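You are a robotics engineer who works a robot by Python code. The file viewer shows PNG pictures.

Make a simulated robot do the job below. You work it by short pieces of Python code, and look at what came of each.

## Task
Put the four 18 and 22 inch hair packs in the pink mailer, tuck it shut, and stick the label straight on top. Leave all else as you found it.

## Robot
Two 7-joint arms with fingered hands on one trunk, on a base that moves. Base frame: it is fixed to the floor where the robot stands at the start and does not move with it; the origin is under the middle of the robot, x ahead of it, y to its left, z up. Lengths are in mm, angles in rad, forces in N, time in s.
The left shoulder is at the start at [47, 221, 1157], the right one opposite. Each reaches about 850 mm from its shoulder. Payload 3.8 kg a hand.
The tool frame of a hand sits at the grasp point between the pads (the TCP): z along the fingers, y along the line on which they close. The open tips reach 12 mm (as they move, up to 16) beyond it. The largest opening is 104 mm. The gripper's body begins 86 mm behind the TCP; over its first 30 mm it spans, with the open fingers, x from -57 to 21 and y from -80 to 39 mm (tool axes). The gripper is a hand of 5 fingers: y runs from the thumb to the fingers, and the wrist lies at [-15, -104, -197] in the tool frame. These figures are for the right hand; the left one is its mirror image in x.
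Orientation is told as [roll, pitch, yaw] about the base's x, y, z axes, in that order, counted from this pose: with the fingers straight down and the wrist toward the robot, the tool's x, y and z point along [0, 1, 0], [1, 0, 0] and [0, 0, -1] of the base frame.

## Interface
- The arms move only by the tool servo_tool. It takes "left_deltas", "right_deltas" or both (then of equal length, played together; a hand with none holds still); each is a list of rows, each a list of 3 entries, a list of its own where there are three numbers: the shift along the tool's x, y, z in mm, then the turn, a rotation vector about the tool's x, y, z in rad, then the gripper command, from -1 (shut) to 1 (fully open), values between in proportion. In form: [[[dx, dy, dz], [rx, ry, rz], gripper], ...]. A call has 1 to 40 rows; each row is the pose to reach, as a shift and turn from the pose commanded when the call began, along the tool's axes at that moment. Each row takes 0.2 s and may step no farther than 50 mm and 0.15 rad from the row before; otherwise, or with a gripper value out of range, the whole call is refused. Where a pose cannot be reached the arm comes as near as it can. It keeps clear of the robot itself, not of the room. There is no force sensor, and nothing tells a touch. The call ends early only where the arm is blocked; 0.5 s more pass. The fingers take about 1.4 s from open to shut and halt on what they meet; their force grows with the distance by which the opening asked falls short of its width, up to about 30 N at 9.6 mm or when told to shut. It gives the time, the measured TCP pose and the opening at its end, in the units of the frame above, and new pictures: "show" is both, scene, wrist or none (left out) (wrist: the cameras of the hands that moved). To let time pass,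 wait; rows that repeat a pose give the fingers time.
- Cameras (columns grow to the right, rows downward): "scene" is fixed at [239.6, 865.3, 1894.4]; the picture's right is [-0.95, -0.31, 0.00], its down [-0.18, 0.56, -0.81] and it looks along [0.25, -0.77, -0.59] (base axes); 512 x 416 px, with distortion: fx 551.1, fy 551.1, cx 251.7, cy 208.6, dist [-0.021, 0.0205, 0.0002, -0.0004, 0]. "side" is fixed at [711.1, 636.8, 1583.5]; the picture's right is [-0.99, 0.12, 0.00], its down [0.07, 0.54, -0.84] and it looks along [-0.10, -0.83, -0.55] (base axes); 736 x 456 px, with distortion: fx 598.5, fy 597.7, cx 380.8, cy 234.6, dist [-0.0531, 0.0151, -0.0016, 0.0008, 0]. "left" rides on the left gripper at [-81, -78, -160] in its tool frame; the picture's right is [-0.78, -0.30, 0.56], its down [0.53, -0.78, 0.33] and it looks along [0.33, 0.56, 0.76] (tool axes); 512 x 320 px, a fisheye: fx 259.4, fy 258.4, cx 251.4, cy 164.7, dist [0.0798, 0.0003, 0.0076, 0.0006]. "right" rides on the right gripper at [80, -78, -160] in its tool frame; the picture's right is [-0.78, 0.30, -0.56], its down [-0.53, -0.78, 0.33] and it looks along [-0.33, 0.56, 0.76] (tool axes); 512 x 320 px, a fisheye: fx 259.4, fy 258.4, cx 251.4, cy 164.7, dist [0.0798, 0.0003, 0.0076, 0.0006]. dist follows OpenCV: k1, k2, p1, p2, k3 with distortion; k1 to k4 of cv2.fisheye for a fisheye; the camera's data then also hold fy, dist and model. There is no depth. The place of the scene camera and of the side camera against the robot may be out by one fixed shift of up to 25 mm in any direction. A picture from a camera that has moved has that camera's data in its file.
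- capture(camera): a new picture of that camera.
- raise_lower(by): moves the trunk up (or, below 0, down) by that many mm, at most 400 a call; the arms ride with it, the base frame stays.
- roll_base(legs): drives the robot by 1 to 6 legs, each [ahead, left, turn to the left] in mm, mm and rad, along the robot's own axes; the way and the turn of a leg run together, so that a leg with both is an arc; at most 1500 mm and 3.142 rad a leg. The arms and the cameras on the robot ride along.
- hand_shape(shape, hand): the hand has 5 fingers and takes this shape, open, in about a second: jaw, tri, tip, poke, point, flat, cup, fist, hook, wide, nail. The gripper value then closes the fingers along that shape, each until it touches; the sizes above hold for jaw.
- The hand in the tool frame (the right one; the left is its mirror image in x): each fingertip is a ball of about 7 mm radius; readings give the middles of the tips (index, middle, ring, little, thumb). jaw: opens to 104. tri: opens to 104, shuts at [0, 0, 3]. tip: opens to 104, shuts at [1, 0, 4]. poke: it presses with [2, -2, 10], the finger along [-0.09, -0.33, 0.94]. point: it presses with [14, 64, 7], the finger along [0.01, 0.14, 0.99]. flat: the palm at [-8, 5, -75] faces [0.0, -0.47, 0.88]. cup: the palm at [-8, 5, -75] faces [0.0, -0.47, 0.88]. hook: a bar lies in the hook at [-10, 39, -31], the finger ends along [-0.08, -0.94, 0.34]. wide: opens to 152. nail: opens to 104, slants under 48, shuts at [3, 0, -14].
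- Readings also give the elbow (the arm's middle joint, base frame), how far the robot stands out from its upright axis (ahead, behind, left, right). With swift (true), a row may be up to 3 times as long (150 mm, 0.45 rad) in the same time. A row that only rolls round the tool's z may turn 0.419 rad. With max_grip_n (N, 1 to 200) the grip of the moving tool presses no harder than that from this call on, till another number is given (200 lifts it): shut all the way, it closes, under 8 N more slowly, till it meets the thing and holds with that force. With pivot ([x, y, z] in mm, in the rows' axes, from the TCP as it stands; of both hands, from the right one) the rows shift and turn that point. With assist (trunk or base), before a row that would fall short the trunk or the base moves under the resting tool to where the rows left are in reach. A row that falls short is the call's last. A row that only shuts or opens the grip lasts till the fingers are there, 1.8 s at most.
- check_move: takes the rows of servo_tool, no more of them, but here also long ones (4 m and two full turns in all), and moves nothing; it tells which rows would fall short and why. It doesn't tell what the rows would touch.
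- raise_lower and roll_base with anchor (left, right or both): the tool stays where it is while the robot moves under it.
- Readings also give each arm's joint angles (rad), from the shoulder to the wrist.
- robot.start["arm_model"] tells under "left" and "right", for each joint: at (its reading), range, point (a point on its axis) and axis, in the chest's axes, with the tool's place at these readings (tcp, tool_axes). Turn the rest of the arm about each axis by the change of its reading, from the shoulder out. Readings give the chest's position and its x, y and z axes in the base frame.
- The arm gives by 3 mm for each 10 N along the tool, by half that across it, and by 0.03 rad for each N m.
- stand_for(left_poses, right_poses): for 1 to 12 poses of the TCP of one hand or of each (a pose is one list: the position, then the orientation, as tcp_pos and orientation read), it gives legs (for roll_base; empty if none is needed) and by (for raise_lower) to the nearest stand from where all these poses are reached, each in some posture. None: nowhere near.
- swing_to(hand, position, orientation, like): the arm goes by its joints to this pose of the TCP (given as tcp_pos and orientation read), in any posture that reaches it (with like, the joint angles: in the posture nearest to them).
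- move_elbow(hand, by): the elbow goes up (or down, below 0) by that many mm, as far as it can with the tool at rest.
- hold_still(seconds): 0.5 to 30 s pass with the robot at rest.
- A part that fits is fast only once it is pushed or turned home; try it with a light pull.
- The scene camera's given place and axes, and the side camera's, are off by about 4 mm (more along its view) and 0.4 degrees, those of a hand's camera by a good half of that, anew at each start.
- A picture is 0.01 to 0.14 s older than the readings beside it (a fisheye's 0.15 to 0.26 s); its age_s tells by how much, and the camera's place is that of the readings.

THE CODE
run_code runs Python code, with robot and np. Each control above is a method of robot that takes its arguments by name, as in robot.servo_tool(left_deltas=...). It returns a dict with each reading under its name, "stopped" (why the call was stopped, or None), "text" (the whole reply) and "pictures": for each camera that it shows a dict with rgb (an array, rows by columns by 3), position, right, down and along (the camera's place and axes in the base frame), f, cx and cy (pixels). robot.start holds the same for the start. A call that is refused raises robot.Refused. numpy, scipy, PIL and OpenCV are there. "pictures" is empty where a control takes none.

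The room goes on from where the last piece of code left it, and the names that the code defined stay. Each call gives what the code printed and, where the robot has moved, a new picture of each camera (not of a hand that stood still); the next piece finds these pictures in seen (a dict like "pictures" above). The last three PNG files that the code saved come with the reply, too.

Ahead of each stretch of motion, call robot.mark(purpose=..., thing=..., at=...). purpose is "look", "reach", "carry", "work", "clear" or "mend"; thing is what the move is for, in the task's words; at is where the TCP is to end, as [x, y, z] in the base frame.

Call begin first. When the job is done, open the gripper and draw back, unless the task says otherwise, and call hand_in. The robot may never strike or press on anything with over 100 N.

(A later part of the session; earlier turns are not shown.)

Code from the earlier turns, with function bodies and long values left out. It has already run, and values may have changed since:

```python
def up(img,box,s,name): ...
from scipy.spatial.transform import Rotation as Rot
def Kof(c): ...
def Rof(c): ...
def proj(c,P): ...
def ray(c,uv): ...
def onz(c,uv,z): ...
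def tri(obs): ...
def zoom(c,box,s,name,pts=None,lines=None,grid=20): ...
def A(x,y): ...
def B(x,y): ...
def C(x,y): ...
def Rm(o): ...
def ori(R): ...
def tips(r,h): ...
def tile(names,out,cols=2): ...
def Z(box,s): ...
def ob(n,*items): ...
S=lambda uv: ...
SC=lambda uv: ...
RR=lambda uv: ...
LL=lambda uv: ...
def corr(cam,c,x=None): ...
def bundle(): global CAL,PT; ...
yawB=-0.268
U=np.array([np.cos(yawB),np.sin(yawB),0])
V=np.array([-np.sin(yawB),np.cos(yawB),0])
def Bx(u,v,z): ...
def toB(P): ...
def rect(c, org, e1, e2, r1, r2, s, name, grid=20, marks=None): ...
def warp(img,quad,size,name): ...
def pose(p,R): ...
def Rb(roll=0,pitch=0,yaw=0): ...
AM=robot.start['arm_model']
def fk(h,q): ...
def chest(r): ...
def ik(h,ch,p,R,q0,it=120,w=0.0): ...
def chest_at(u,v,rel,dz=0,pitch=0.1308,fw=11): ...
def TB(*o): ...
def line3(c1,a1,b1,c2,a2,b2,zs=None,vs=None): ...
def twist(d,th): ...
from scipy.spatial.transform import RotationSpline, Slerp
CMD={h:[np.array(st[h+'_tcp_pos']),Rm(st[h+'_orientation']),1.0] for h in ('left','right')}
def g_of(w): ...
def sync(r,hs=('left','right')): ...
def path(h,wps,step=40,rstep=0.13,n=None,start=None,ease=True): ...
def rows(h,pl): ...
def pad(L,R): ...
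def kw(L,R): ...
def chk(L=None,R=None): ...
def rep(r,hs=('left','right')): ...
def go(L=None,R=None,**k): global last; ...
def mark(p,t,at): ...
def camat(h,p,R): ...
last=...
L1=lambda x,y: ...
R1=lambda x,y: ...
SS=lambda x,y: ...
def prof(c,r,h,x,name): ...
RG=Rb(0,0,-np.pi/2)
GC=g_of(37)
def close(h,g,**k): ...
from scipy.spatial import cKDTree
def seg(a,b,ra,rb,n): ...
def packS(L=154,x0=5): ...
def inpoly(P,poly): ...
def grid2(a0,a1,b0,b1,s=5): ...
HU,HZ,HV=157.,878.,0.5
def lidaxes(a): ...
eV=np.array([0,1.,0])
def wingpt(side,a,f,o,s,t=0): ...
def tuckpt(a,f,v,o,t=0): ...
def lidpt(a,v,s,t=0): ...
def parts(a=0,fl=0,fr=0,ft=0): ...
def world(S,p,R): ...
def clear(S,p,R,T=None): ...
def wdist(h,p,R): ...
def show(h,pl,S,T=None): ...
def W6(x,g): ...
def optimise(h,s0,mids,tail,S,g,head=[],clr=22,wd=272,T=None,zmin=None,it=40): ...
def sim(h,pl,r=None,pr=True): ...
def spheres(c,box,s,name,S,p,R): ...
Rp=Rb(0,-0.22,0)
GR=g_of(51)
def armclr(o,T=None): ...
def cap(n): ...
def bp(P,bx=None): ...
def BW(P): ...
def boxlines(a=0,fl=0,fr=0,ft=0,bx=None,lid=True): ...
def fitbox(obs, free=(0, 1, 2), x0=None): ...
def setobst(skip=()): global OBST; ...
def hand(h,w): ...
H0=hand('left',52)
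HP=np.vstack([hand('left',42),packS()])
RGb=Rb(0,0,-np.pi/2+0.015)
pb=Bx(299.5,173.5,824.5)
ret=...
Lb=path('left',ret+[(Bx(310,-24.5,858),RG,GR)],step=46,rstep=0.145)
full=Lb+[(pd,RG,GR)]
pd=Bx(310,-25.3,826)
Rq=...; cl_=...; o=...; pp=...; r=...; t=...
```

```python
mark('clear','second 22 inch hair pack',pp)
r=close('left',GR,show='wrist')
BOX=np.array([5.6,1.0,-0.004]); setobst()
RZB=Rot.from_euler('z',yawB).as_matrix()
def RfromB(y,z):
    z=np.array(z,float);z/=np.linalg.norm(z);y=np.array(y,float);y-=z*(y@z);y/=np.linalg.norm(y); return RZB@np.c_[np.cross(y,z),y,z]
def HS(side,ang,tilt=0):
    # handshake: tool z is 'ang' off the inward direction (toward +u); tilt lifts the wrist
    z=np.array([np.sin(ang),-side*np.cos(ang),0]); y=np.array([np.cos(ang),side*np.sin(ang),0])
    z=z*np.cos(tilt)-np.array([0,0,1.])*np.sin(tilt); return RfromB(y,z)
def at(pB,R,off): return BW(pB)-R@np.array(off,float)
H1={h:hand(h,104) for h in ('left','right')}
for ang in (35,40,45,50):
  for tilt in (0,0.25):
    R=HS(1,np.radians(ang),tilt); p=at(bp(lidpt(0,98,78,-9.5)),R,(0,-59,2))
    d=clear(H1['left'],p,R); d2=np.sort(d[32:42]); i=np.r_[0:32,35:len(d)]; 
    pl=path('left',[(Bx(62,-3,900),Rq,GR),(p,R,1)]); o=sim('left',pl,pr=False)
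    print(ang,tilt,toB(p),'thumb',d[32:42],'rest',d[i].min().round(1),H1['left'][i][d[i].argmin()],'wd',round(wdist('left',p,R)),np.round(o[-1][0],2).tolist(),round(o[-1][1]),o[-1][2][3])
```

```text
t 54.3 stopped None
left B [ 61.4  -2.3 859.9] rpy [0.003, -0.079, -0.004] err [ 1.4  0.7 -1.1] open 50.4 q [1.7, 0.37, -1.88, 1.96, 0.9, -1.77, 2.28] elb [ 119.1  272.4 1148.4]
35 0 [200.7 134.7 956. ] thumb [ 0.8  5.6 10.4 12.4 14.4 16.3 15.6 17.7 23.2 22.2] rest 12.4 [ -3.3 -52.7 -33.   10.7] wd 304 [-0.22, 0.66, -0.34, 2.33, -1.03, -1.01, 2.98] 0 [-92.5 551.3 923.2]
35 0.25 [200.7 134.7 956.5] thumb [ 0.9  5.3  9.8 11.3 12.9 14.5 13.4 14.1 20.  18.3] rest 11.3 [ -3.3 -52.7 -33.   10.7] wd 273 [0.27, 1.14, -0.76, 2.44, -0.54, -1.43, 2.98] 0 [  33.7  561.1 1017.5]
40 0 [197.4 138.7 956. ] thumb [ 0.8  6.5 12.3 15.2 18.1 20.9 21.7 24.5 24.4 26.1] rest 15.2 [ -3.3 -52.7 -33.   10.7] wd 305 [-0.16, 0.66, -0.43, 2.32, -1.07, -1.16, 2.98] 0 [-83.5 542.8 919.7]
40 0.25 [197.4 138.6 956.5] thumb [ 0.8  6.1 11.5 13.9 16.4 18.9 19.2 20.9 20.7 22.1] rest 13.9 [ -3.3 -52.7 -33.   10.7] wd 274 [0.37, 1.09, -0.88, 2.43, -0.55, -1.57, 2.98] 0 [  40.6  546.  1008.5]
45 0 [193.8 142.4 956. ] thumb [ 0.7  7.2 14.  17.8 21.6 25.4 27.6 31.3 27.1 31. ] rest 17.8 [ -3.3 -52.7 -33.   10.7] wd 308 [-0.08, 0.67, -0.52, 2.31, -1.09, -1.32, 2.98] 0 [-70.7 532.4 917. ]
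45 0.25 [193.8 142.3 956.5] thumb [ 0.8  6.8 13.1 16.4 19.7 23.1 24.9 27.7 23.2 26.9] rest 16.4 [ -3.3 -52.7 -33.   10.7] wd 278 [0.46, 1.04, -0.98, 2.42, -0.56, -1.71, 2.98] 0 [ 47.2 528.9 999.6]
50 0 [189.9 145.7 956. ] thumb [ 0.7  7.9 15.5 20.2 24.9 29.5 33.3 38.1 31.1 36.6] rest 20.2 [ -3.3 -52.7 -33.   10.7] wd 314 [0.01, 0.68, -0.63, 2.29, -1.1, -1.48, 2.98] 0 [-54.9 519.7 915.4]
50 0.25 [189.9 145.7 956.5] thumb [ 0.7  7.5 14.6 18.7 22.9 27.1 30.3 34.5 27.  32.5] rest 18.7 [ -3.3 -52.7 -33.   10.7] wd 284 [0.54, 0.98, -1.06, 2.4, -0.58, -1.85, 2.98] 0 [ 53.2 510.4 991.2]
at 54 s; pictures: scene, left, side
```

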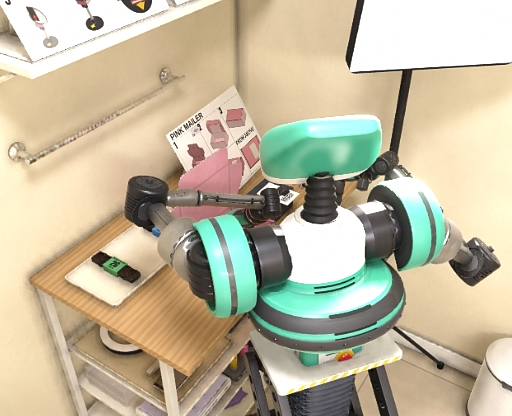

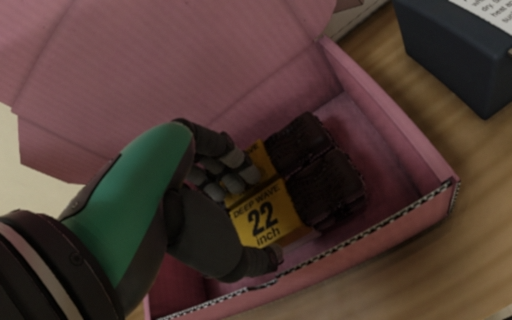

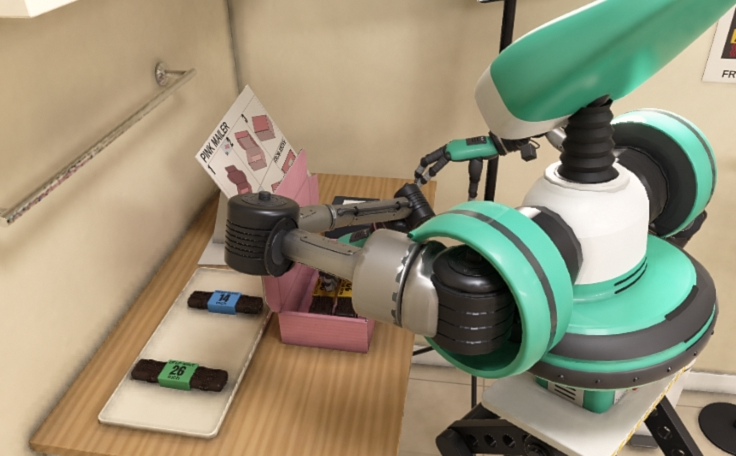

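```python
THUMB=lambda w:np.array([0,-(w/2+7.3),2.7])
def IDX(h,w): return np.array([-6 if h=='left' else 6,w/2+6.5,3.8 if w<80 else 2.6])
def RV(a): return Rot.from_rotvec(-V*a).as_matrix()   # turns with the lid as it closes
d2r=np.radians; T=9.0
def LT(f,v=72,o=None,R=None):
    o=54-10*f/d2r(110) if o is None else o; R=HS(1,d2r(-30),d2r(45)) if R is None else R
    return at(bp(tuckpt(0,f,v,o,T)),R,THUMB(104)),R
def LW(f,a=0,w=50,o=45,s=112,ang=-30,tilt=20,ra=None):
    R=RV(a if ra is None else ra)@HS(1,d2r(ang),d2r(tilt)); return at(bp(wingpt(1,a,f,o,s,T)),R,THUMB(w)),R
def RWg(f,a=0,w=104,o=48,s=105,ang=20,tilt=0,ra=0):
    R=RV(ra)@HS(-1,d2r(ang),d2r(tilt)); return at(bp(wingpt(-1,a,f,o,s,T)),R,IDX('right',w)),R
KL=[('T0',)+LT(0),('T110',)+LT(d2r(110)),('W0',)+LW(0),('W97',)+LW(d2r(97)),('a30',)+LW(d2r(95),d2r(30),tilt=15),('a58',)+LW(d2r(95),d2r(58),tilt=5)]
Rbs=Rb(0,-0.95,0.15)
KR=[('stop',at(bp(lidpt(0,45,100,-T)),Rbs,IDX('right',50)),Rbs),('W0',)+RWg(0),('W97',)+RWg(d2r(97),ang=45),('a58',)+RWg(d2r(95),d2r(58),ang=45,o=38,s=122,tilt=10)]
def simK(h,K,ch,q,p0,R0_):
    s0=[p0,R0_,1]
    for n,p,R in K:
        for pp_,RR_,_ in path(h,[(p,R,1)],start=s0): q,e,pts=ik(h,ch,pp_,RR_,q)
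        s0=[p,R,1]; print('  ',h,n,toB(p),np.round(q,2).tolist(),round(e),'elb',toB(pts[3]),'wr',toB(pts[5]))
for rel in (-0.657,-0.3):
    print(rel); ch=chest_at(-328,236,rel)
    simK('left',[('via',Bx(70,200,930),Rb(0,0,-1.2))]+KL,ch,last['left_joint angles'],CMD['left'][0],CMD['left'][1])
    simK('right',KR,ch,last['right_joint angles'],CMD['right'][0],CMD['right'][1])
```

```text
-0.657
   left via [ 70. 200. 930.] [2.42, 1.72, -2.39, 2.49, 1.31, -0.99, 0.29] 33 elb [  22.1  613.7 1124.2] wr [  84.6  290.4 1126.8]
   left T0 [ 224.2   45.2 1088.9] [2.5, 1.23, -2.29, 1.95, 1.81, -0.55, 1.03] 0 elb [  87.2  533.3 1227.3] wr [ 208.8  227.4 1217.7]
   left T110 [ 170.8   45.4 1028.3] [2.49, 1.28, -2.42, 2.17, 1.38, -0.44, 1.41] 0 elb [  83.9  544.2 1212.5] wr [ 155.4  227.6 1157.2]
   left W0 [201.5 142.7 990.9] [2.41, 1.76, -2.55, 2.04, 2.64, -0.4, -0.04] 0 elb [  13.5  618.  1112.8] wr [ 206.2  359.9 1044.3]
   left W97 [146.5 101.4 990.9] [2.33, 1.69, -2.54, 2.22, 2.57, -0.17, 0.05] 0 elb [  25.3  611.5 1126.4] wr [ 151.3  318.6 1044.2]
   left a30 [ 92.6 103.2 967.4] [2.23, 1.9, -2.55, 2.43, 2.84, -0.04, -0.86] 60 elb [ -24.5  637.3 1096.7] wr [  80.2  333.2 1026.5]
   left a58 [ 59.2 103.4 923.7] [2.15, 2.08, -2.55, 2.47, 2.84, -0.27, -1.39] 74 elb [ -75.9  652.4 1078. ] wr [  64.   362.6 1008.1]
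   right stop [133.5  37.1 954.6] [0.25, 0.14, -0.64, 2.01, 0.42, -0.43, -0.19] 0 elb [-391.5  -24.4  869.9] wr [-83.  -10.8 984.4]
   right W0 [ 115.1 -139.8  977. ] [0.67, 0.32, -0.32, 1.31, 1.9, -1.03, 0.21] 0 elb [-340.7 -137.   929.8] wr [ -50.6 -289.4  962. ]
   right W97 [ 70.2 -72.7 977. ] [0.19, 0.45, -0.38, 2.02, 1.18, -0.39, 0.88] 0 elb [-460.5  -87.3  890.2] wr [-143.2 -138.3  962. ]
   right a58 [ -5.7 -75.7 904.4] [-0.06, 0.69, -0.33, 2.13, 1.32, -0.3, 0.69] 0 elb [-545.7 -101.2  924.5] wr [-218.8 -141.   924. ]
-0.3
   left via [ 70. 200. 930.] [2.1, 1.07, -2.09, 2.36, 1.29, -0.73, 0.5] 0 elb [   5.7  620.  1206. ] wr [  46.1  302.8 1127.2]
   left T0 [ 224.2   45.2 1088.9] [2.01, 0.69, -1.81, 1.6, 1.96, -0.57, 0.85] 0 elb [  57.4  519.7 1224.3] wr [ 208.8  227.4 1217.7]
   left T110 [ 170.8   45.4 1028.3] [2.07, 0.72, -2.01, 1.84, 1.67, -0.36, 1.18] 0 elb [  51.7  531.4 1230.5] wr [ 155.5  227.6 1157.2]
   left W0 [201.5 142.7 990.9] [1.27, 1.06, -1.36, 1.76, 2.52, -0.44, 0.08] 0 elb [   5.1  616.2 1092.1] wr [ 206.2  359.9 1044.3]
   left W97 [146.5 101.4 990.9] [1.39, 1.05, -1.54, 1.94, 2.37, -0.23, 0.28] 0 elb [  12.6  611.  1104.8] wr [ 151.3  318.6 1044.2]
   left a30 [ 92.6 103.2 967.4] [0.89, 1.08, -1.18, 2.15, 2.18, -0.04, -0.21] 0 elb [ -28.6  631.4 1046.9] wr [  80.1  323.8 1002.5]
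   left a58 [ 59.2 103.4 923.7] [0.16, 0.71, -0.53, 2.06, 2.17, -0.44, -0.99] 0 elb [-129.7  594.8  927.1] wr [ 61.8 326.9 932. ]
   right stop [133.5  37.1 954.6] [-0.18, -0.38, -0.07, 2.28, 0.75, -0.73, -1.02] 0 elb [-364.6  131.4  890. ] wr [-83.  -10.8 984.4]
   right W0 [ 115.1 -139.8  977. ] [0.49, -0.09, 0.69, 1.66, 1.27, -1.6, 0.3] 0 elb [-223.7  -18.5  890.9] wr [ -50.6 -289.4  962. ]
   right W97 [ 70.2 -72.7 977. ] [-0.07, -0.38, 0.45, 2.27, 1.13, -1.09, 0.38] 0 elb [-342.9  110.6  880.8] wr [-143.2 -138.3  962. ]
   right a58 [ -5.7 -75.7 904.4] [-0.31, -0.38, 0.55, 2.32, 1.26, -1.13, 0.16] 0 elb [-407.9  127.   894.8] wr [-218.8 -141.   923.9]
at 54 s; pictures: none, as the robot has not moved
```

```python
def ride(p,R,stand):
    x,y,hd=last['robot x, y, heading']; Rr=Rot.from_euler('z',yawB+stand[2]-hd).as_matrix()
    return Bx(stand[0],stand[1],0)+Rr@(p-np.array([x,y,0])),Rr@R
RT=Rb(0,-0.75,0)
KR2=KR+[('tuck',Bx(-25,-10,905),Rb(0,-1.0,0)),('label',Bx(25,-250,877),Rb(0,-1.35,0)),('place',Bx(35,-18,895),Rb(0,-1.2,0))]
for stand in ((-450,160,-0.25),(-440,170,-0.4),(-430,175,-0.15)):
    print(stand); ch=chest_at(*stand)
    q,e,_=ik('left',chest(last),Bx(62,-3,925),Rq,last['left_joint angles'])
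    simK('left',[('via',Bx(90,240,1000),Rb(0.3,-0.1,-1.2))]+KL,ch,q,*ride(Bx(62,-3,925),Rq,stand))
    simK('right',KR2,ch,last['right_joint angles'],*ride(CMD['right'][0],CMD['right'][1],stand))
```

```text
(-450, 160, -0.25)
   left via [  90.  240. 1000.] [2.15, 1.32, -1.98, 2.13, 1.5, -0.76, -0.17] 0 elb [-187.5  606.4 1188.6] wr [   4.4  338.9 1181.5]
   left T0 [ 224.2   45.2 1088.9] [1.88, 0.53, -1.72, 0.98, 2.38, -0.84, 0.2] 0 elb [ -61.1  415.2 1199.8] wr [ 208.7  227.4 1217.7]
   left T110 [ 170.8   45.4 1028.3] [1.86, 0.7, -1.81, 1.36, 2.29, -0.61, 0.31] 0 elb [ -72.8  463.1 1187.9] wr [ 155.3  227.6 1157.1]
   left W0 [201.5 142.7 990.9] [1.42, 0.8, -1.44, 1.07, 2.77, -0.89, -0.19] 0 elb [ -90.2  492.7 1098.3] wr [ 206.2  359.9 1044.3]
   left W97 [146.5 101.4 990.9] [1.41, 0.9, -1.47, 1.4, 2.74, -0.66, -0.12] 0 elb [-104.5  518.2 1100.6] wr [ 151.3  318.6 1044.3]
   left a30 [ 92.6 103.2 967.4] [1.04, 1.03, -1.18, 1.7, 2.82, -0.47, -0.77] 0 elb [-148.1  554.6 1058.3] wr [  80.1  323.8 1002.5]
   left a58 [ 59.2 103.4 923.7] [0.65, 0.9, -0.84, 1.64, 2.84, -0.68, -1.37] 0 elb [-180.6  541.1  993.7] wr [ 61.8 326.9 932. ]
   right stop [133.5  37.1 954.6] [0.27, -0.02, -0.42, 1.88, -0.05, -0.42, 0.08] 0 elb [-387.1  -66.8  871.2] wr [-83.  -10.8 984.4]
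   right W0 [ 115.1 -139.8  977. ] [0.49, 0.42, -0.1, 1.46, 1.8, -0.81, 0.31] 0 elb [-367.  -210.4  916.6] wr [ -50.6 -289.4  962. ]
   right W97 [ 70.2 -72.7 977. ] [0.06, 0.17, -0.11, 2.04, 0.68, -0.43, 1.1] 0 elb [-457.3 -112.5  866.6] wr [-143.2 -138.3  962. ]
   right a58 [ -5.7 -75.7 904.4] [-0.23, 0.28, -0.07, 2.18, 0.67, -0.38, 1.04] 0 elb [-545.2 -125.4  883.2] wr [-218.8 -141.   923.9]
   right tuck [-25. -10. 905.] [-0.39, 0.04, -0.33, 2.28, -0.41, -0.12, 0.27] 0 elb [-574.6  -39.8  889.5] wr [-247.5  -25.   923.7]
   right label [  25. -250.  877.] [-0.03, 0.34, 0.07, 1.61, -0.14, 0.61, 0.54] 0 elb [-496.  -159.6  881.1] wr [-190.4 -265.   818.3]
   right place [ 35. -18. 895.] [-0.21, -0.07, -0.25, 1.96, -0.36, 0.2, 0.22] 0 elb [-515.8  -23.   872.6] wr [-186.7  -33.   869.1]
(-440, 170, -0.4)
   left via [  90.  240. 1000.] [2.17, 1.6, -1.95, 2.28, 1.41, -0.87, -0.13] 0 elb [-173.1  615.  1155.2] wr [   4.4  338.9 1181.5]
   left T0 [ 224.2   45.2 1088.9] [1.96, 0.82, -1.79, 1.27, 2.3, -0.75, 0.34] 0 elb [ -34.2  449.3 1205.7] wr [ 208.8  227.4 1217.7]
   left T110 [ 170.8   45.4 1028.3] [1.95, 0.95, -1.9, 1.58, 2.18, -0.54, 0.46] 0 elb [ -47.2  484.6 1193.9] wr [ 155.4  227.6 1157.1]
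   left W0 [201.5 142.7 990.9] [1.38, 1.1, -1.45, 1.32, 2.84, -0.78, -0.21] 0 elb [ -72.   523.2 1110.2] wr [ 206.2  359.9 1044.3]
   left W97 [146.5 101.4 990.9] [1.38, 1.17, -1.48, 1.61, 2.81, -0.56, -0.16] 0 elb [ -83.4  538.8 1113.9] wr [ 151.3  318.6 1044.2]
   left a30 [ 92.6 103.2 967.4] [0.66, 1.22, -0.82, 1.86, 2.84, -0.4, -0.8] 0 elb [-131.3  569.1 1062.2] wr [  80.1  323.8 1002.5]
   left a58 [ 59.2 103.4 923.7] [0.27, 1.0, -0.48, 1.8, 2.83, -0.62, -1.38] 0 elb [-168.5  554.2  992.8] wr [ 61.8 326.9 932. ]
   right stop [133.5  37.1 954.6] [0.34, -0.05, -0.54, 1.79, 0.03, -0.4, 0.03] 0 elb [-390.4  -59.6  877. ] wr [-83.  -10.8 984.4]
   right W0 [ 115.1 -139.8  977. ] [0.64, 0.32, -0.24, 1.32, 1.81, -0.85, 0.25] 0 elb [-364.2 -195.3  927.2] wr [ -50.6 -289.4  962. ]
   right W97 [ 70.2 -72.7 977. ] [0.18, 0.19, -0.27, 1.95, 0.72, -0.42, 1.1] 0 elb [-458.3 -112.4  869.8] wr [-143.2 -138.3  962. ]
   right a58 [ -5.7 -75.7 904.4] [-0.09, 0.34, -0.23, 2.1, 0.7, -0.4, 1.04] 0 elb [-544.5 -123.   878.9] wr [-218.8 -141.   923.9]
   right tuck [-25. -10. 905.] [-0.27, 0.14, -0.45, 2.22, -0.38, -0.16, 0.31] 0 elb [-573.1  -43.   878.5] wr [-247.5  -25.   923.7]
   right label [  25. -250.  877.] [0.12, 0.37, -0.12, 1.51, -0.14, 0.62, 0.55] 0 elb [-494.7 -156.6  882.3] wr [-190.4 -265.   818.3]
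   right place [ 35. -18. 895.] [-0.12, -0.01, -0.38, 1.9, -0.34, 0.18, 0.24] 0 elb [-515.8  -21.7  867. ] wr [-186.7  -33.   869.1]
(-430, 175, -0.15)
   left via [  90.  240. 1000.] [2.14, 1.13, -1.97, 2.12, 1.47, -0.71, -0.07] 0 elb [-171.8  615.8 1208.4] wr [   4.4  338.9 1181.5]
   left T0 [ 224.2   45.2 1088.9] [1.85, 0.36, -1.66, 0.93, 2.34, -0.84, 0.23] 0 elb [ -58.2  419.  1196.2] wr [ 208.7  227.4 1217.7]
   left T110 [ 170.8   45.4 1028.3] [1.83, 0.53, -1.77, 1.32, 2.25, -0.6, 0.36] 0 elb [ -66.9  468.9 1184.8] wr [ 155.3  227.6 1157.1]
   left W0 [201.5 142.7 990.9] [1.4, 0.66, -1.39, 1.06, 2.67, -0.87, -0.13] 0 elb [ -86.9  503.5 1088. ] wr [ 206.2  359.9 1044.3]
   left W97 [146.5 101.4 990.9] [1.39, 0.75, -1.43, 1.39, 2.63, -0.64, -0.04] 0 elb [ -99.1  527.8 1088.6] wr [ 151.3  318.6 1044.3]
   left a30 [ 92.6 103.2 967.4] [1.05, 0.86, -1.17, 1.68, 2.62, -0.45, -0.62] 0 elb [-144.1  562.2 1038.4] wr [  80.1  323.8 1002.5]
   left a58 [ 59.2 103.4 923.7] [0.7, 0.74, -0.88, 1.62, 2.66, -0.66, -1.25] 0 elb [-182.2  544.3  972.2] wr [ 61.8 326.9 932. ]
   right stop [133.5  37.1 954.6] [0.13, 0.05, -0.3, 2.05, 0.0, -0.44, 0.05] 0 elb [-385.4  -62.4  864.6] wr [-83.  -10.8 984.4]
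   right W0 [ 115.1 -139.8  977. ] [0.3, 0.51, 0.09, 1.6, 1.85, -0.82, 0.32] 0 elb [-365.1 -205.9  911.9] wr [ -50.6 -289.4  962. ]
   right W97 [ 70.2 -72.7 977. ] [-0.1, 0.22, 0.05, 2.17, 0.77, -0.41, 1.08] 0 elb [-458.9 -110.5  872.8] wr [-143.2 -138.3  962. ]
   right a58 [ -5.7 -75.7 904.4] [-0.43, 0.33, 0.09, 2.27, 0.81, -0.31, 0.99] 0 elb [-547.5 -128.7  907.3] wr [-218.8 -141.   923.9]
   right tuck [-25. -10. 905.] [-0.56, 0.03, -0.19, 2.38, -0.26, -0.05, 0.16] 0 elb [-576.5  -30.3  913.6] wr [-247.5  -25.   923.7]
   right label [  25. -250.  877.] [-0.21, 0.41, 0.2, 1.68, 0.01, 0.65, 0.49] 0 elb [-493.  -161.3  896.5] wr [-190.4 -265.   818.3]
   right place [ 35. -18. 895.] [-0.34, -0.02, -0.15, 2.08, -0.21, 0.23, 0.13] 0 elb [-515.7  -25.7  882.7] wr [-186.7  -33.   869.1]
at 54 s; pictures: none, as the robot has not moved
```

```python
stand=(-450,160,-0.25)
Lb=path('left',[(Bx(63,-3,888),Rq,GR),(Bx(58,45,930),Rb(0,0.05,-0.55),g_of(70))],step=44,rstep=0.14)
show('left',Lb,H0)
x,y,hd=last['robot x, y, heading']; th=yawB+stand[2]-hd
dW=Bx(stand[0],stand[1],0)[:2]-[x,y]; dR=Rot.from_euler('z',-hd).as_matrix()[:2,:2]@dW; leg,_=twist(dR,th); print(leg,th)
ok=True
for s in np.linspace(0.01,1,6):
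    d=Rot.from_euler('z',hd).as_matrix()[:2,:2]@(twist([1,0],th*s)[1]@leg*s)+[x,y]; Rs=Rot.from_euler('z',th*s).as_matrix(); f=lambda p:np.r_[d,0]+Rs@(p-[x,y,0])
    c1=clear(hand('left',70),f(Lb[-1][0]),Rs@Lb[-1][1]).min(); c2=clear(H1['right'],f(CMD['right'][0]),Rs@CMD['right'][1]).min(); b=toB(np.r_[d,0]); fd=np.hypot(b[0]+245,b[1]+123)
    print(b[:2],round(fd),toB(f(Lb[-1][0])),round(c1),toB(f(CMD['right'][0])),round(c2)); ok&=(c1>15)&(c2>15)&(fd>338)
t=robot.check_move(**kw(Lb,None))['text']; print(t)
if ok and 'every row' in t:
    mark('clear','second 22 inch hair pack',Lb[-1][0])
    r=go(Lb)
    mark('reach','pink mailer',ride(Lb[-1][0],Lb[-1][1],stand)[0])
    r=robot.roll_base(legs=[[float(leg[0]),float(leg[1]),float(th)]]); last=r; sync(r); rep(r)
    print(toB(np.r_[r['robot x, y, heading'][:2],0]),r['robot x, y, heading'][2]-yawB)
```

```text
[ 62.8  -3.  884.1] [-0.0, -0.08, -0.0] clr 13 [ -1.  -37.2  -9.5] wd 392
[ 62.7   5.5 914.5] [0.01, -0.06, -0.1] clr 31 [ -0. -33.   3.] wd 371
[ 61.8  16.9 923.9] [0.01, -0.03, -0.23] clr 36 [ 28.   50.4 -44. ] wd 349
[ 60.5  28.4 928.2] [0.01, 0.01, -0.36] clr 34 [ 28.   50.4 -44. ] wd 331
[ 58.8  39.8 929.8] [0.0, 0.04, -0.49] clr 34 [ 28.   50.4 -44. ] wd 316
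[ 58.  45. 930.] [-0.0, 0.05, -0.55] clr 34 [ 28.   50.4 -44. ] wd 310
[ -76.6 -122.3] 0.40700000000000003
[-329.7  235.4] 368 [ 57.4  46.1 930. ] 32 [-104.2 -183.1  974.6] 127
[-356.1  224.3] 365 [ 45.1  66.8 930. ] 44 [ -97.6 -174.7  974.6] 121
[-381.4  211.1] 361 [ 31.1  86.4 930. ] 46 [ -91.6 -165.8  974.6] 116
[-405.6  195.9] 357 [ 15.6 104.8 930. ] 40 [ -86.4 -156.4  974.6] 113
[-428.5  178.9] 353 [ -1.4 122.  930. ] 38 [ -82.  -146.6  974.6] 110
[-450.  160.] 349 [-19.6 137.7 930. ] 38 [ -78.4 -136.5  974.6] 109
every row is in reach
left fingertips at the last pose, as now bent (base frame): [[683.0, -252.0, 924.0], [695.0, -241.0, 924.0], [709.0, -230.0, 928.0], [721.0, -222.0, 940.0], [642.0, -200.0, 928.0]]
t 55.9 stopped None
left B [ 57.9  45.1 929.5] rpy [0.003, 0.049, -0.549] err [-0.1  0.1 -0.5] open 70.8 q [1.87, 0.79, -1.81, 2.3, 0.98, -1.45, 1.69] elb [ 136.2  395.5 1185.7]
t 57.6 stopped None
left B [-18.5 137.2 928.1] rpy [0.0, 0.049, -0.137] err [0. 0. 0.] open 71.3 q [1.87, 0.78, -1.81, 2.3, 0.98, -1.45, 1.7] elb [ -85.1  486.5 1186.2]
right B [ -78.2 -136.9  974.4] rpy [0.004, -0.348, 0.505] err [0. 0. 0.] open 103.7 q [0.03, 0.85, 0.23, 2.37, 1.28, -1.14, -0.21] elb [-500.2 -287.   964.2]
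[-451.7  159.8    0. ] -0.241
at 58 s; pictures: scene, right, left, side
```

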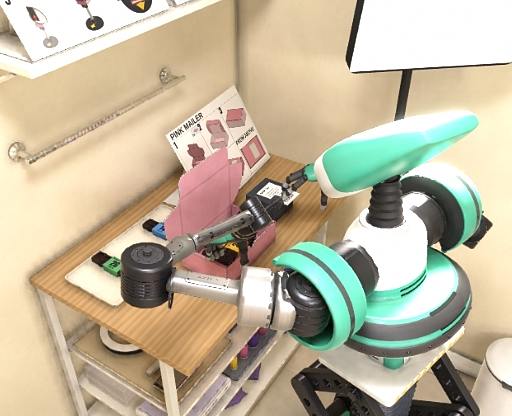

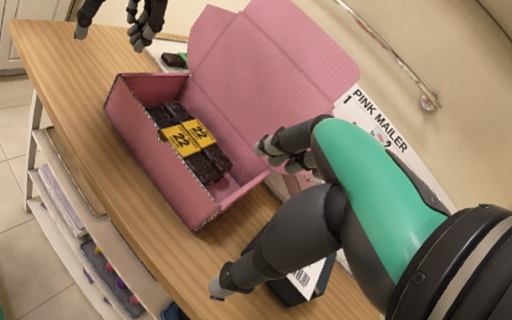

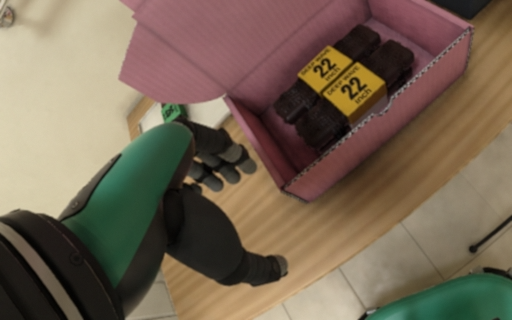

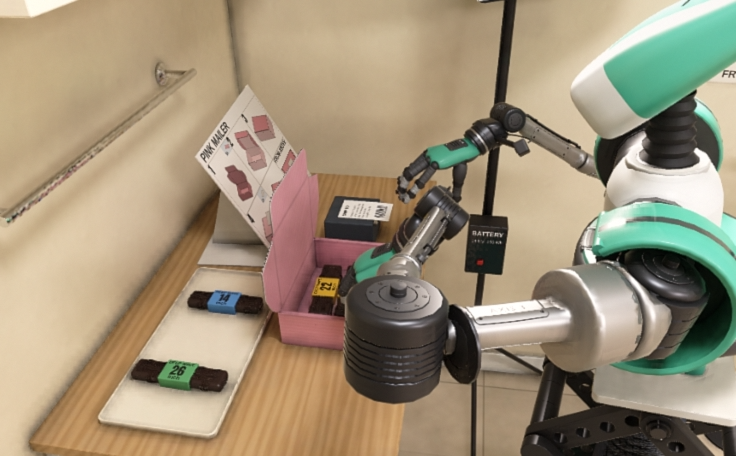

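```python
cp,cR=chest(last); SH={h:toB(cR@np.array(AM[h]['point'][1])+cp) for h in ('left','right')}; print(SH)
S5={k:corr(k,v) for k,v in seen.items()}
zoom(S5['right'],(90,0,370,240),4.6,'a.png',lines=boxlines())
zoom(S5['left'],(110,0,490,215),3.6,'b.png',lines=boxlines())
rect(S5['left'],Bx(0,0,851),U,V,(-10,180),(-130,130),4,'c.png',grid=10)
```

```text
{'left': array([-346.7,  361.5, 1155.2]), 'right': array([-453.6,  -67.6, 1155.9])}
at 58 s; pictures: a.png, b.png, c.png
```

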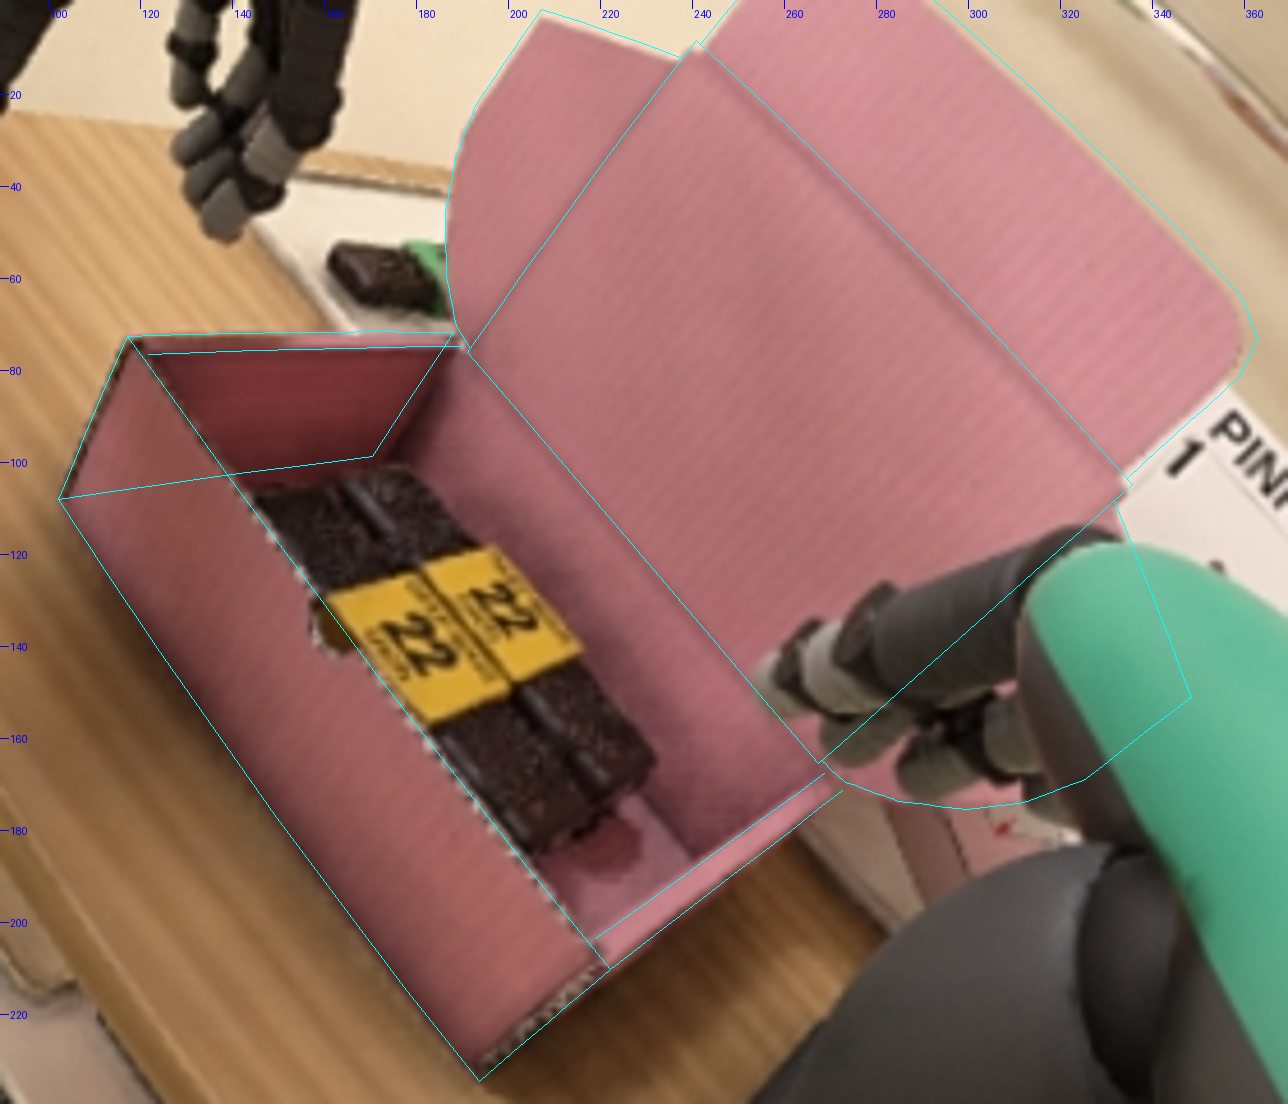

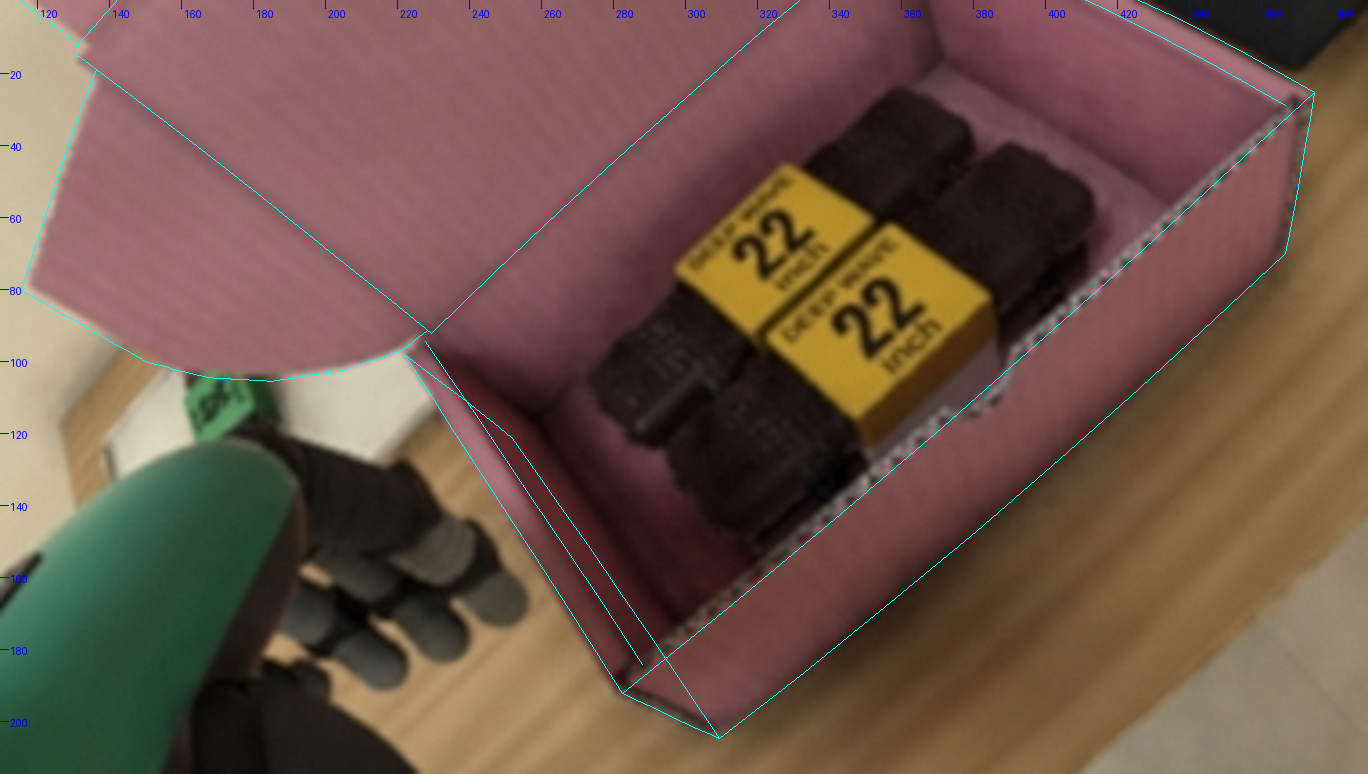

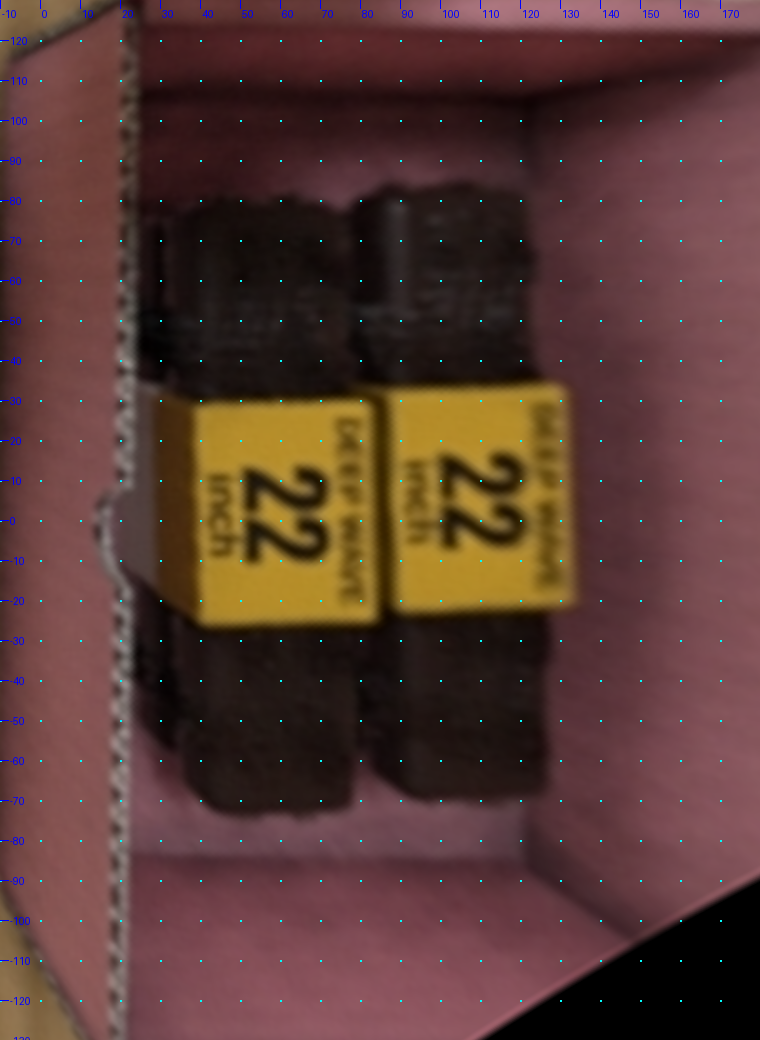

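```python
def tuckpt(a,f,v,o,t=0):
    e,n=lidaxes(a); d=e*np.cos(f)+n*np.sin(f); b=e*np.sin(f)-n*np.cos(f)
    return np.array([HU,HV,HZ])+153.8*e+np.multiply.outer(v,eV)+np.multiply.outer(o,d)+t*b
setobst()
def tree(ang,skip=()): return cKDTree(bp(np.vstack([v for k,v in parts(*ang).items() if k not in skip])))
def hh(L,R):
    L,R=pad(L,R); out=[]
    for (p,Ra,g),(p2,Rb_,g2) in zip(L,R):
        A_=hand('left',52*(g+1));B_=hand('right',52*(g2+1)); a_=world(A_,p,Ra);b_=world(B_,p2,Rb_)
        out.append((np.linalg.norm(a_[:,None]-b_[None],axis=2)-A_[:,3][:,None]-B_[:,3][None]).min())
    return np.array(out)
def clr(h,pl,T=None): return np.array([clear(hand(h,52*(g+1)),p,R,T).min() for p,R,g in pl])
wT=85; gT=g_of(wT); RLT=HS(1,d2r(-30),d2r(45))
def LT(f,t=T,v=72,o=None):
    o=53-9*f/d2r(110) if o is None else o
    return at(bp(tuckpt(0,f,v,o,t)),RLT,THUMB(wT)),RLT,gT
RBS=HS(-1,d2r(60)); gB=g_of(40); pBS=at(bp(lidpt(0,48,108,-9.0)),RBS,IDX('right',40))
def rpyB(R): return ori(RZB.T@R)
print(rpyB(RLT),rpyB(RBS))
preT=LT(0,t=24,v=85)
Rmid=lambda R1,R2,s:Slerp([0,1],Rot.from_matrix([R1,R2]))(s).as_matrix()
R_0=CMD['left'][1]
La=path('left',[(Bx(70,215,1010),Rmid(R_0,RLT,.45),gT),(Bx(190,185,1085),Rmid(R_0,RLT,.85),gT),preT],step=44,rstep=0.14)
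Ra=path('right',[(pBS-U*45-V*25,Rmid(CMD['right'][1],RBS,.9),gB),(pBS,RBS,gB)],n=len(La))
print(len(La)); print(clr('left',La)); print(clr('right',Ra)); print(hh(La,Ra))
o=sim('left',La,pr=False); print(armclr(o),o[-1][0]); o2=sim('right',Ra,pr=False); print(o2[-1][0],o2[-1][2][3])
fs=np.radians([0,15,30,45,60,75,90,102,110]); La2=[LT(f) for f in fs]
for f,(p,R,g) in zip(fs,La2):
    Tt=tree((0,0,0,f)); d=clear(hand('left',wT),p,R,Tt); d2=clear(hand('right',40),pBS,RBS,tree((0,0,0,f),skip=('lid',)))
    print(round(np.degrees(f)),d[32:38],np.r_[d[:32],d[38:]].min().round(1),d2.min().round(1))
print(hh(La2,[(pBS,RBS,gB)]))
chk(La+La2,Ra)
```

```text
[-0.8  0.  -0.5] [ 1.6  0.  -1. ]
11
[51.2 75.8 57.5 39.2 27.1 47.9 69.6 67.6 31.1 13.9 15.8]
[110.2 109.1 104.5  98.6  92.2  83.8  79.7  75.9  55.5  21.5   0.5]
[193.6 244.4 276.5 277.8 270.4 261.9 248.4 212.8 163.5 114.8  96.3]
[246.7 245.4 249.6 251.8 250.4 250.4 250.  231.9 202.3 171.5 157.9] [ 1.8  0.5 -1.5  1.   2.2 -0.9  0.2]
[ 0.1 -0.4 -0.4  1.8 -0.8 -0.4  2. ] [-405.5   42.6  888.2]
0 [ 1.   3.4  7.2 14.6 22.7 31. ] 45.2 31.8
15 [ 0.8  5.5 10.6 18.1 26.1 34.3] 48.5 31.8
30 [ 0.6  7.5 14.3 21.8 29.9 38.1] 52.3 31.8
45 [ 0.6  8.8 17.1 25.4 33.8 42.2] 56.3 31.8
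60 [ 0.7  9.5 18.5 27.1 35.8 44.4] 48.4 31.8
75 [ 0.6  9.5 18.6 26.9 35.  43.2] 38.3 31.8
90 [ 0.4  9.  17.5 24.5 31.6 38.6] 31.1 31.8
102 [ 0.3  7.9 15.5 21.3 27.  32.7] 29.7 20.4
110 [ 0.4  7.2 13.8 18.6 23.1 27.1] 30.8 12.1
[89.  86.9 83.3 78.2 71.  59.  47.3 39.2 34. ]
every row is in reach
left fingertips at the last pose, as now bent (base frame): [[791.0, -283.0, 1030.0], [799.0, -275.0, 1018.0], [810.0, -265.0, 1009.0], [822.0, -251.0, 1007.0], [735.0, -220.0, 1026.0]]
right fingertips at the last pose, as now bent (base frame): [[765.0, -278.0, 988.0], [767.0, -279.0, 971.0], [763.0, -280.0, 954.0], [744.0, -283.0, 939.0], [735.0, -165.0, 982.0]]
at 58 s; pictures: scene, side
```

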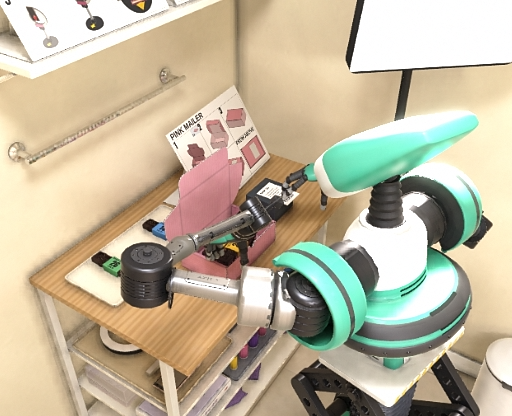

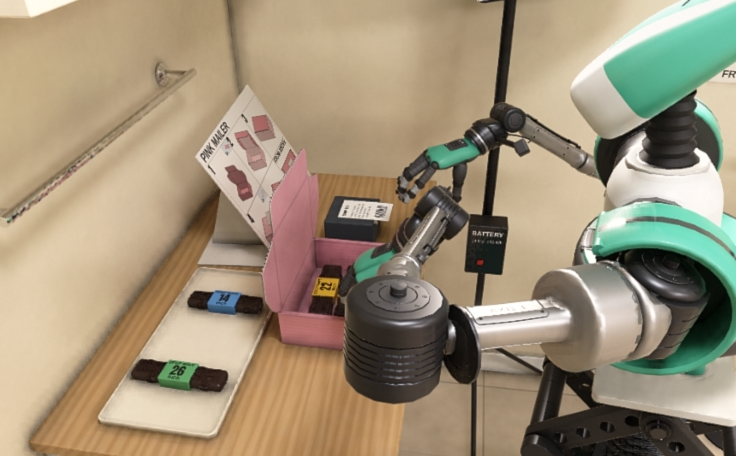

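```python
RBS=HS(-1,d2r(48)); pBS=at(bp(lidpt(0,40,108,-9.2)),RBS,IDX('right',40))
La=path('left',[(Bx(75,215,1010),Rmid(R_0,RLT,.45),gT),(Bx(205,175,1085),Rmid(R_0,RLT,.88),gT),preT],step=44,rstep=0.14)
Ra=path('right',[(pBS-U*40-V*25,Rmid(CMD['right'][1],RBS,.92),gB),(pBS,RBS,gB)],n=len(La))
c1,c2=clr('left',La),clr('right',Ra); print(c1,c2,hh(La,Ra),hh(La2,[(pBS,RBS,gB)]))
print(clear(hand('right',40),pBS,RBS,tree((0,0,0,d2r(110)),skip=('lid',))).min())
t=robot.check_move(**kw(La+La2,Ra))['text']; print(t)
if c1.min()>14 and c2.min()>-1 and 'every row' in t:
    mark('reach','tuck flap of the pink mailer',preT[0])
    r=go(La,Ra,show='both')
    S6={k:corr(k,v) for k,v in r['pictures'].items()}; S6['side']=cap('side')
    print(toB(tips(r,'left')),toB(tips(r,'right')))
    zoom(S6['side'],(200,100,440,370),4,'a.png',lines=boxlines(),pts=np.vstack([tips(r,'left'),tips(r,'right')]))
```

```text
[51.  74.6 55.4 37.3 23.  45.7 71.8 68.7 32.8 15.  15.8] [109.7 108.6 103.2  96.9  90.6  82.4  78.7  75.8  56.2  21.3   0.3] [196.9 251.3 289.  294.  287.8 278.3 262.6 229.  175.2 120.5  99.2] [91.2 89.1 85.5 80.6 70.2 58.2 46.1 36.9 31.4]
11.994054839503999
every row is in reach
left fingertips at the last pose, as now bent (base frame): [[791.0, -283.0, 1030.0], [799.0, -275.0, 1018.0], [810.0, -265.0, 1009.0], [822.0, -251.0, 1007.0], [735.0, -220.0, 1026.0]]
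right fingertips at the last pose, as now bent (base frame): [[769.0, -284.0, 988.0], [771.0, -284.0, 971.0], [767.0, -286.0, 954.0], [749.0, -292.0, 938.0], [716.0, -179.0, 982.0]]
Traceback (most recent call last):
  File "code37", line 10, in <module>
    r=go(La,Ra,show='both')
  File "code10", line 44, in go
    r=robot.servo_tool(**kw(L,R),**k); last=r
Refused: row 2 steps farther than a row can; nothing moved
at 58 s; pictures: scene, side
```

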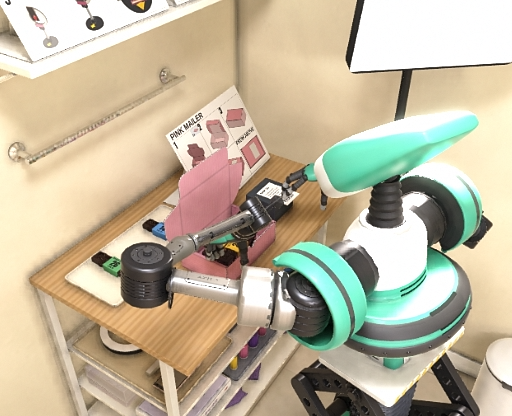

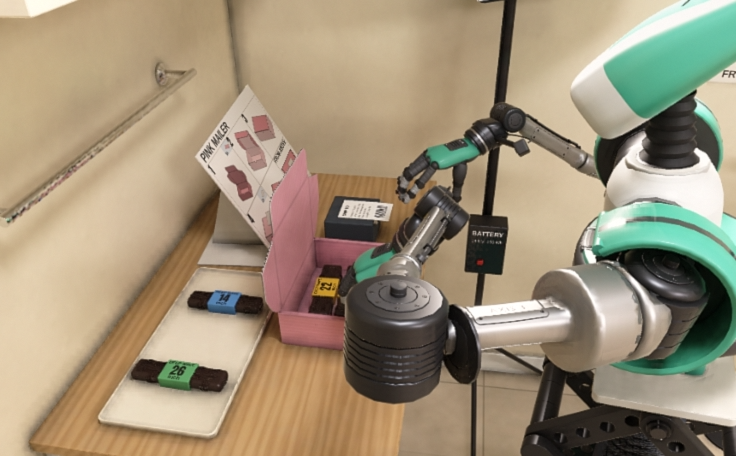

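```python
def both(wl,wr,step=44,rstep=0.14):
    n=max(len(path('left',wl,step=step,rstep=rstep)),len(path('right',wr,step=step,rstep=rstep)))
    return path('left',wl,step=step,rstep=rstep,n=n),path('right',wr,step=step,rstep=rstep,n=n)
La,Ra=both([(Bx(75,215,1010),Rmid(R_0,RLT,.45),gT),(Bx(205,175,1085),Rmid(R_0,RLT,.88),gT),preT],[(pBS-U*40-V*25,Rmid(CMD['right'][1],RBS,.92),gB),(pBS,RBS,gB)])
c1,c2=clr('left',La),clr('right',Ra); print(c1,c2,hh(La,Ra))
t=robot.check_move(**kw(La,Ra))['text']; print(t)
if c1.min()>13 and c2.min()>-1 and 'every row' in t:
    r=go(La,Ra,show='both')
    S6={k:corr(k,v) for k,v in r['pictures'].items()}; S6['side']=cap('side')
    print(toB(tips(r,'left')),toB(tips(r,'right')))
    zoom(S6['side'],(200,100,440,370),4,'a.png',lines=boxlines(),pts=np.vstack([tips(r,'left'),tips(r,'right')]))
```

```text
[47.3 70.5 65.3 52.3 38.1 22.8 31.  54.5 72.1 75.1 48.1 22.6 15.3 15.8] [109.6 109.8 106.6 102.1  97.2  92.5  86.3  81.   78.8  78.9  67.5  46.7  16.7   0.3] [189.7 233.2 272.5 291.4 294.5 290.2 283.6 275.6 262.2 239.1 199.3 157.3 115.2  99.2]
every row is in reach
left fingertips at the last pose, as now bent (base frame): [[860.0, -289.0, 1089.0], [868.0, -281.0, 1077.0], [880.0, -271.0, 1068.0], [891.0, -257.0, 1067.0], [804.0, -226.0, 1086.0]]
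right fingertips at the last pose, as now bent (base frame): [[769.0, -284.0, 988.0], [771.0, -284.0, 971.0], [767.0, -286.0, 954.0], [749.0, -292.0, 938.0], [716.0, -179.0, 982.0]]
t 62.7 stopped None
left B [ 228.9   62.7 1088.8] rpy [-0.782, -0.005, -0.525] err [-2.2 -0.1  2.1] open 86.3 q [1.76, 0.55, -1.46, 0.97, 2.16, -0.94, 0.24] elb [ -60.1  422.4 1172.1]
right B [133.7  56.9 982.4] rpy [1.572, 0.0, -0.834] err [ 0.7 -1.4  2.4] open 41.6 q [0.41, 0.23, -0.66, 1.84, -0.55, -0.52, 2.42] elb [-368.7 -141.   884.6]
[[ 269.    31.1 1090.3]
 [ 273.3   42.5 1079.2]
 [ 282.4   55.  1069.7]
 [ 289.3   73.6 1069.1]
 [ 184.2   86.6 1086.4]] [[155.2  38.9 987.6]
 [155.4  39.4 970.9]
 [153.   36.  954.6]
 [144.1  27.5 939. ]
 [117.3  79.6 982.8]]
at 63 s; pictures: scene, right, left, side, a.png
```

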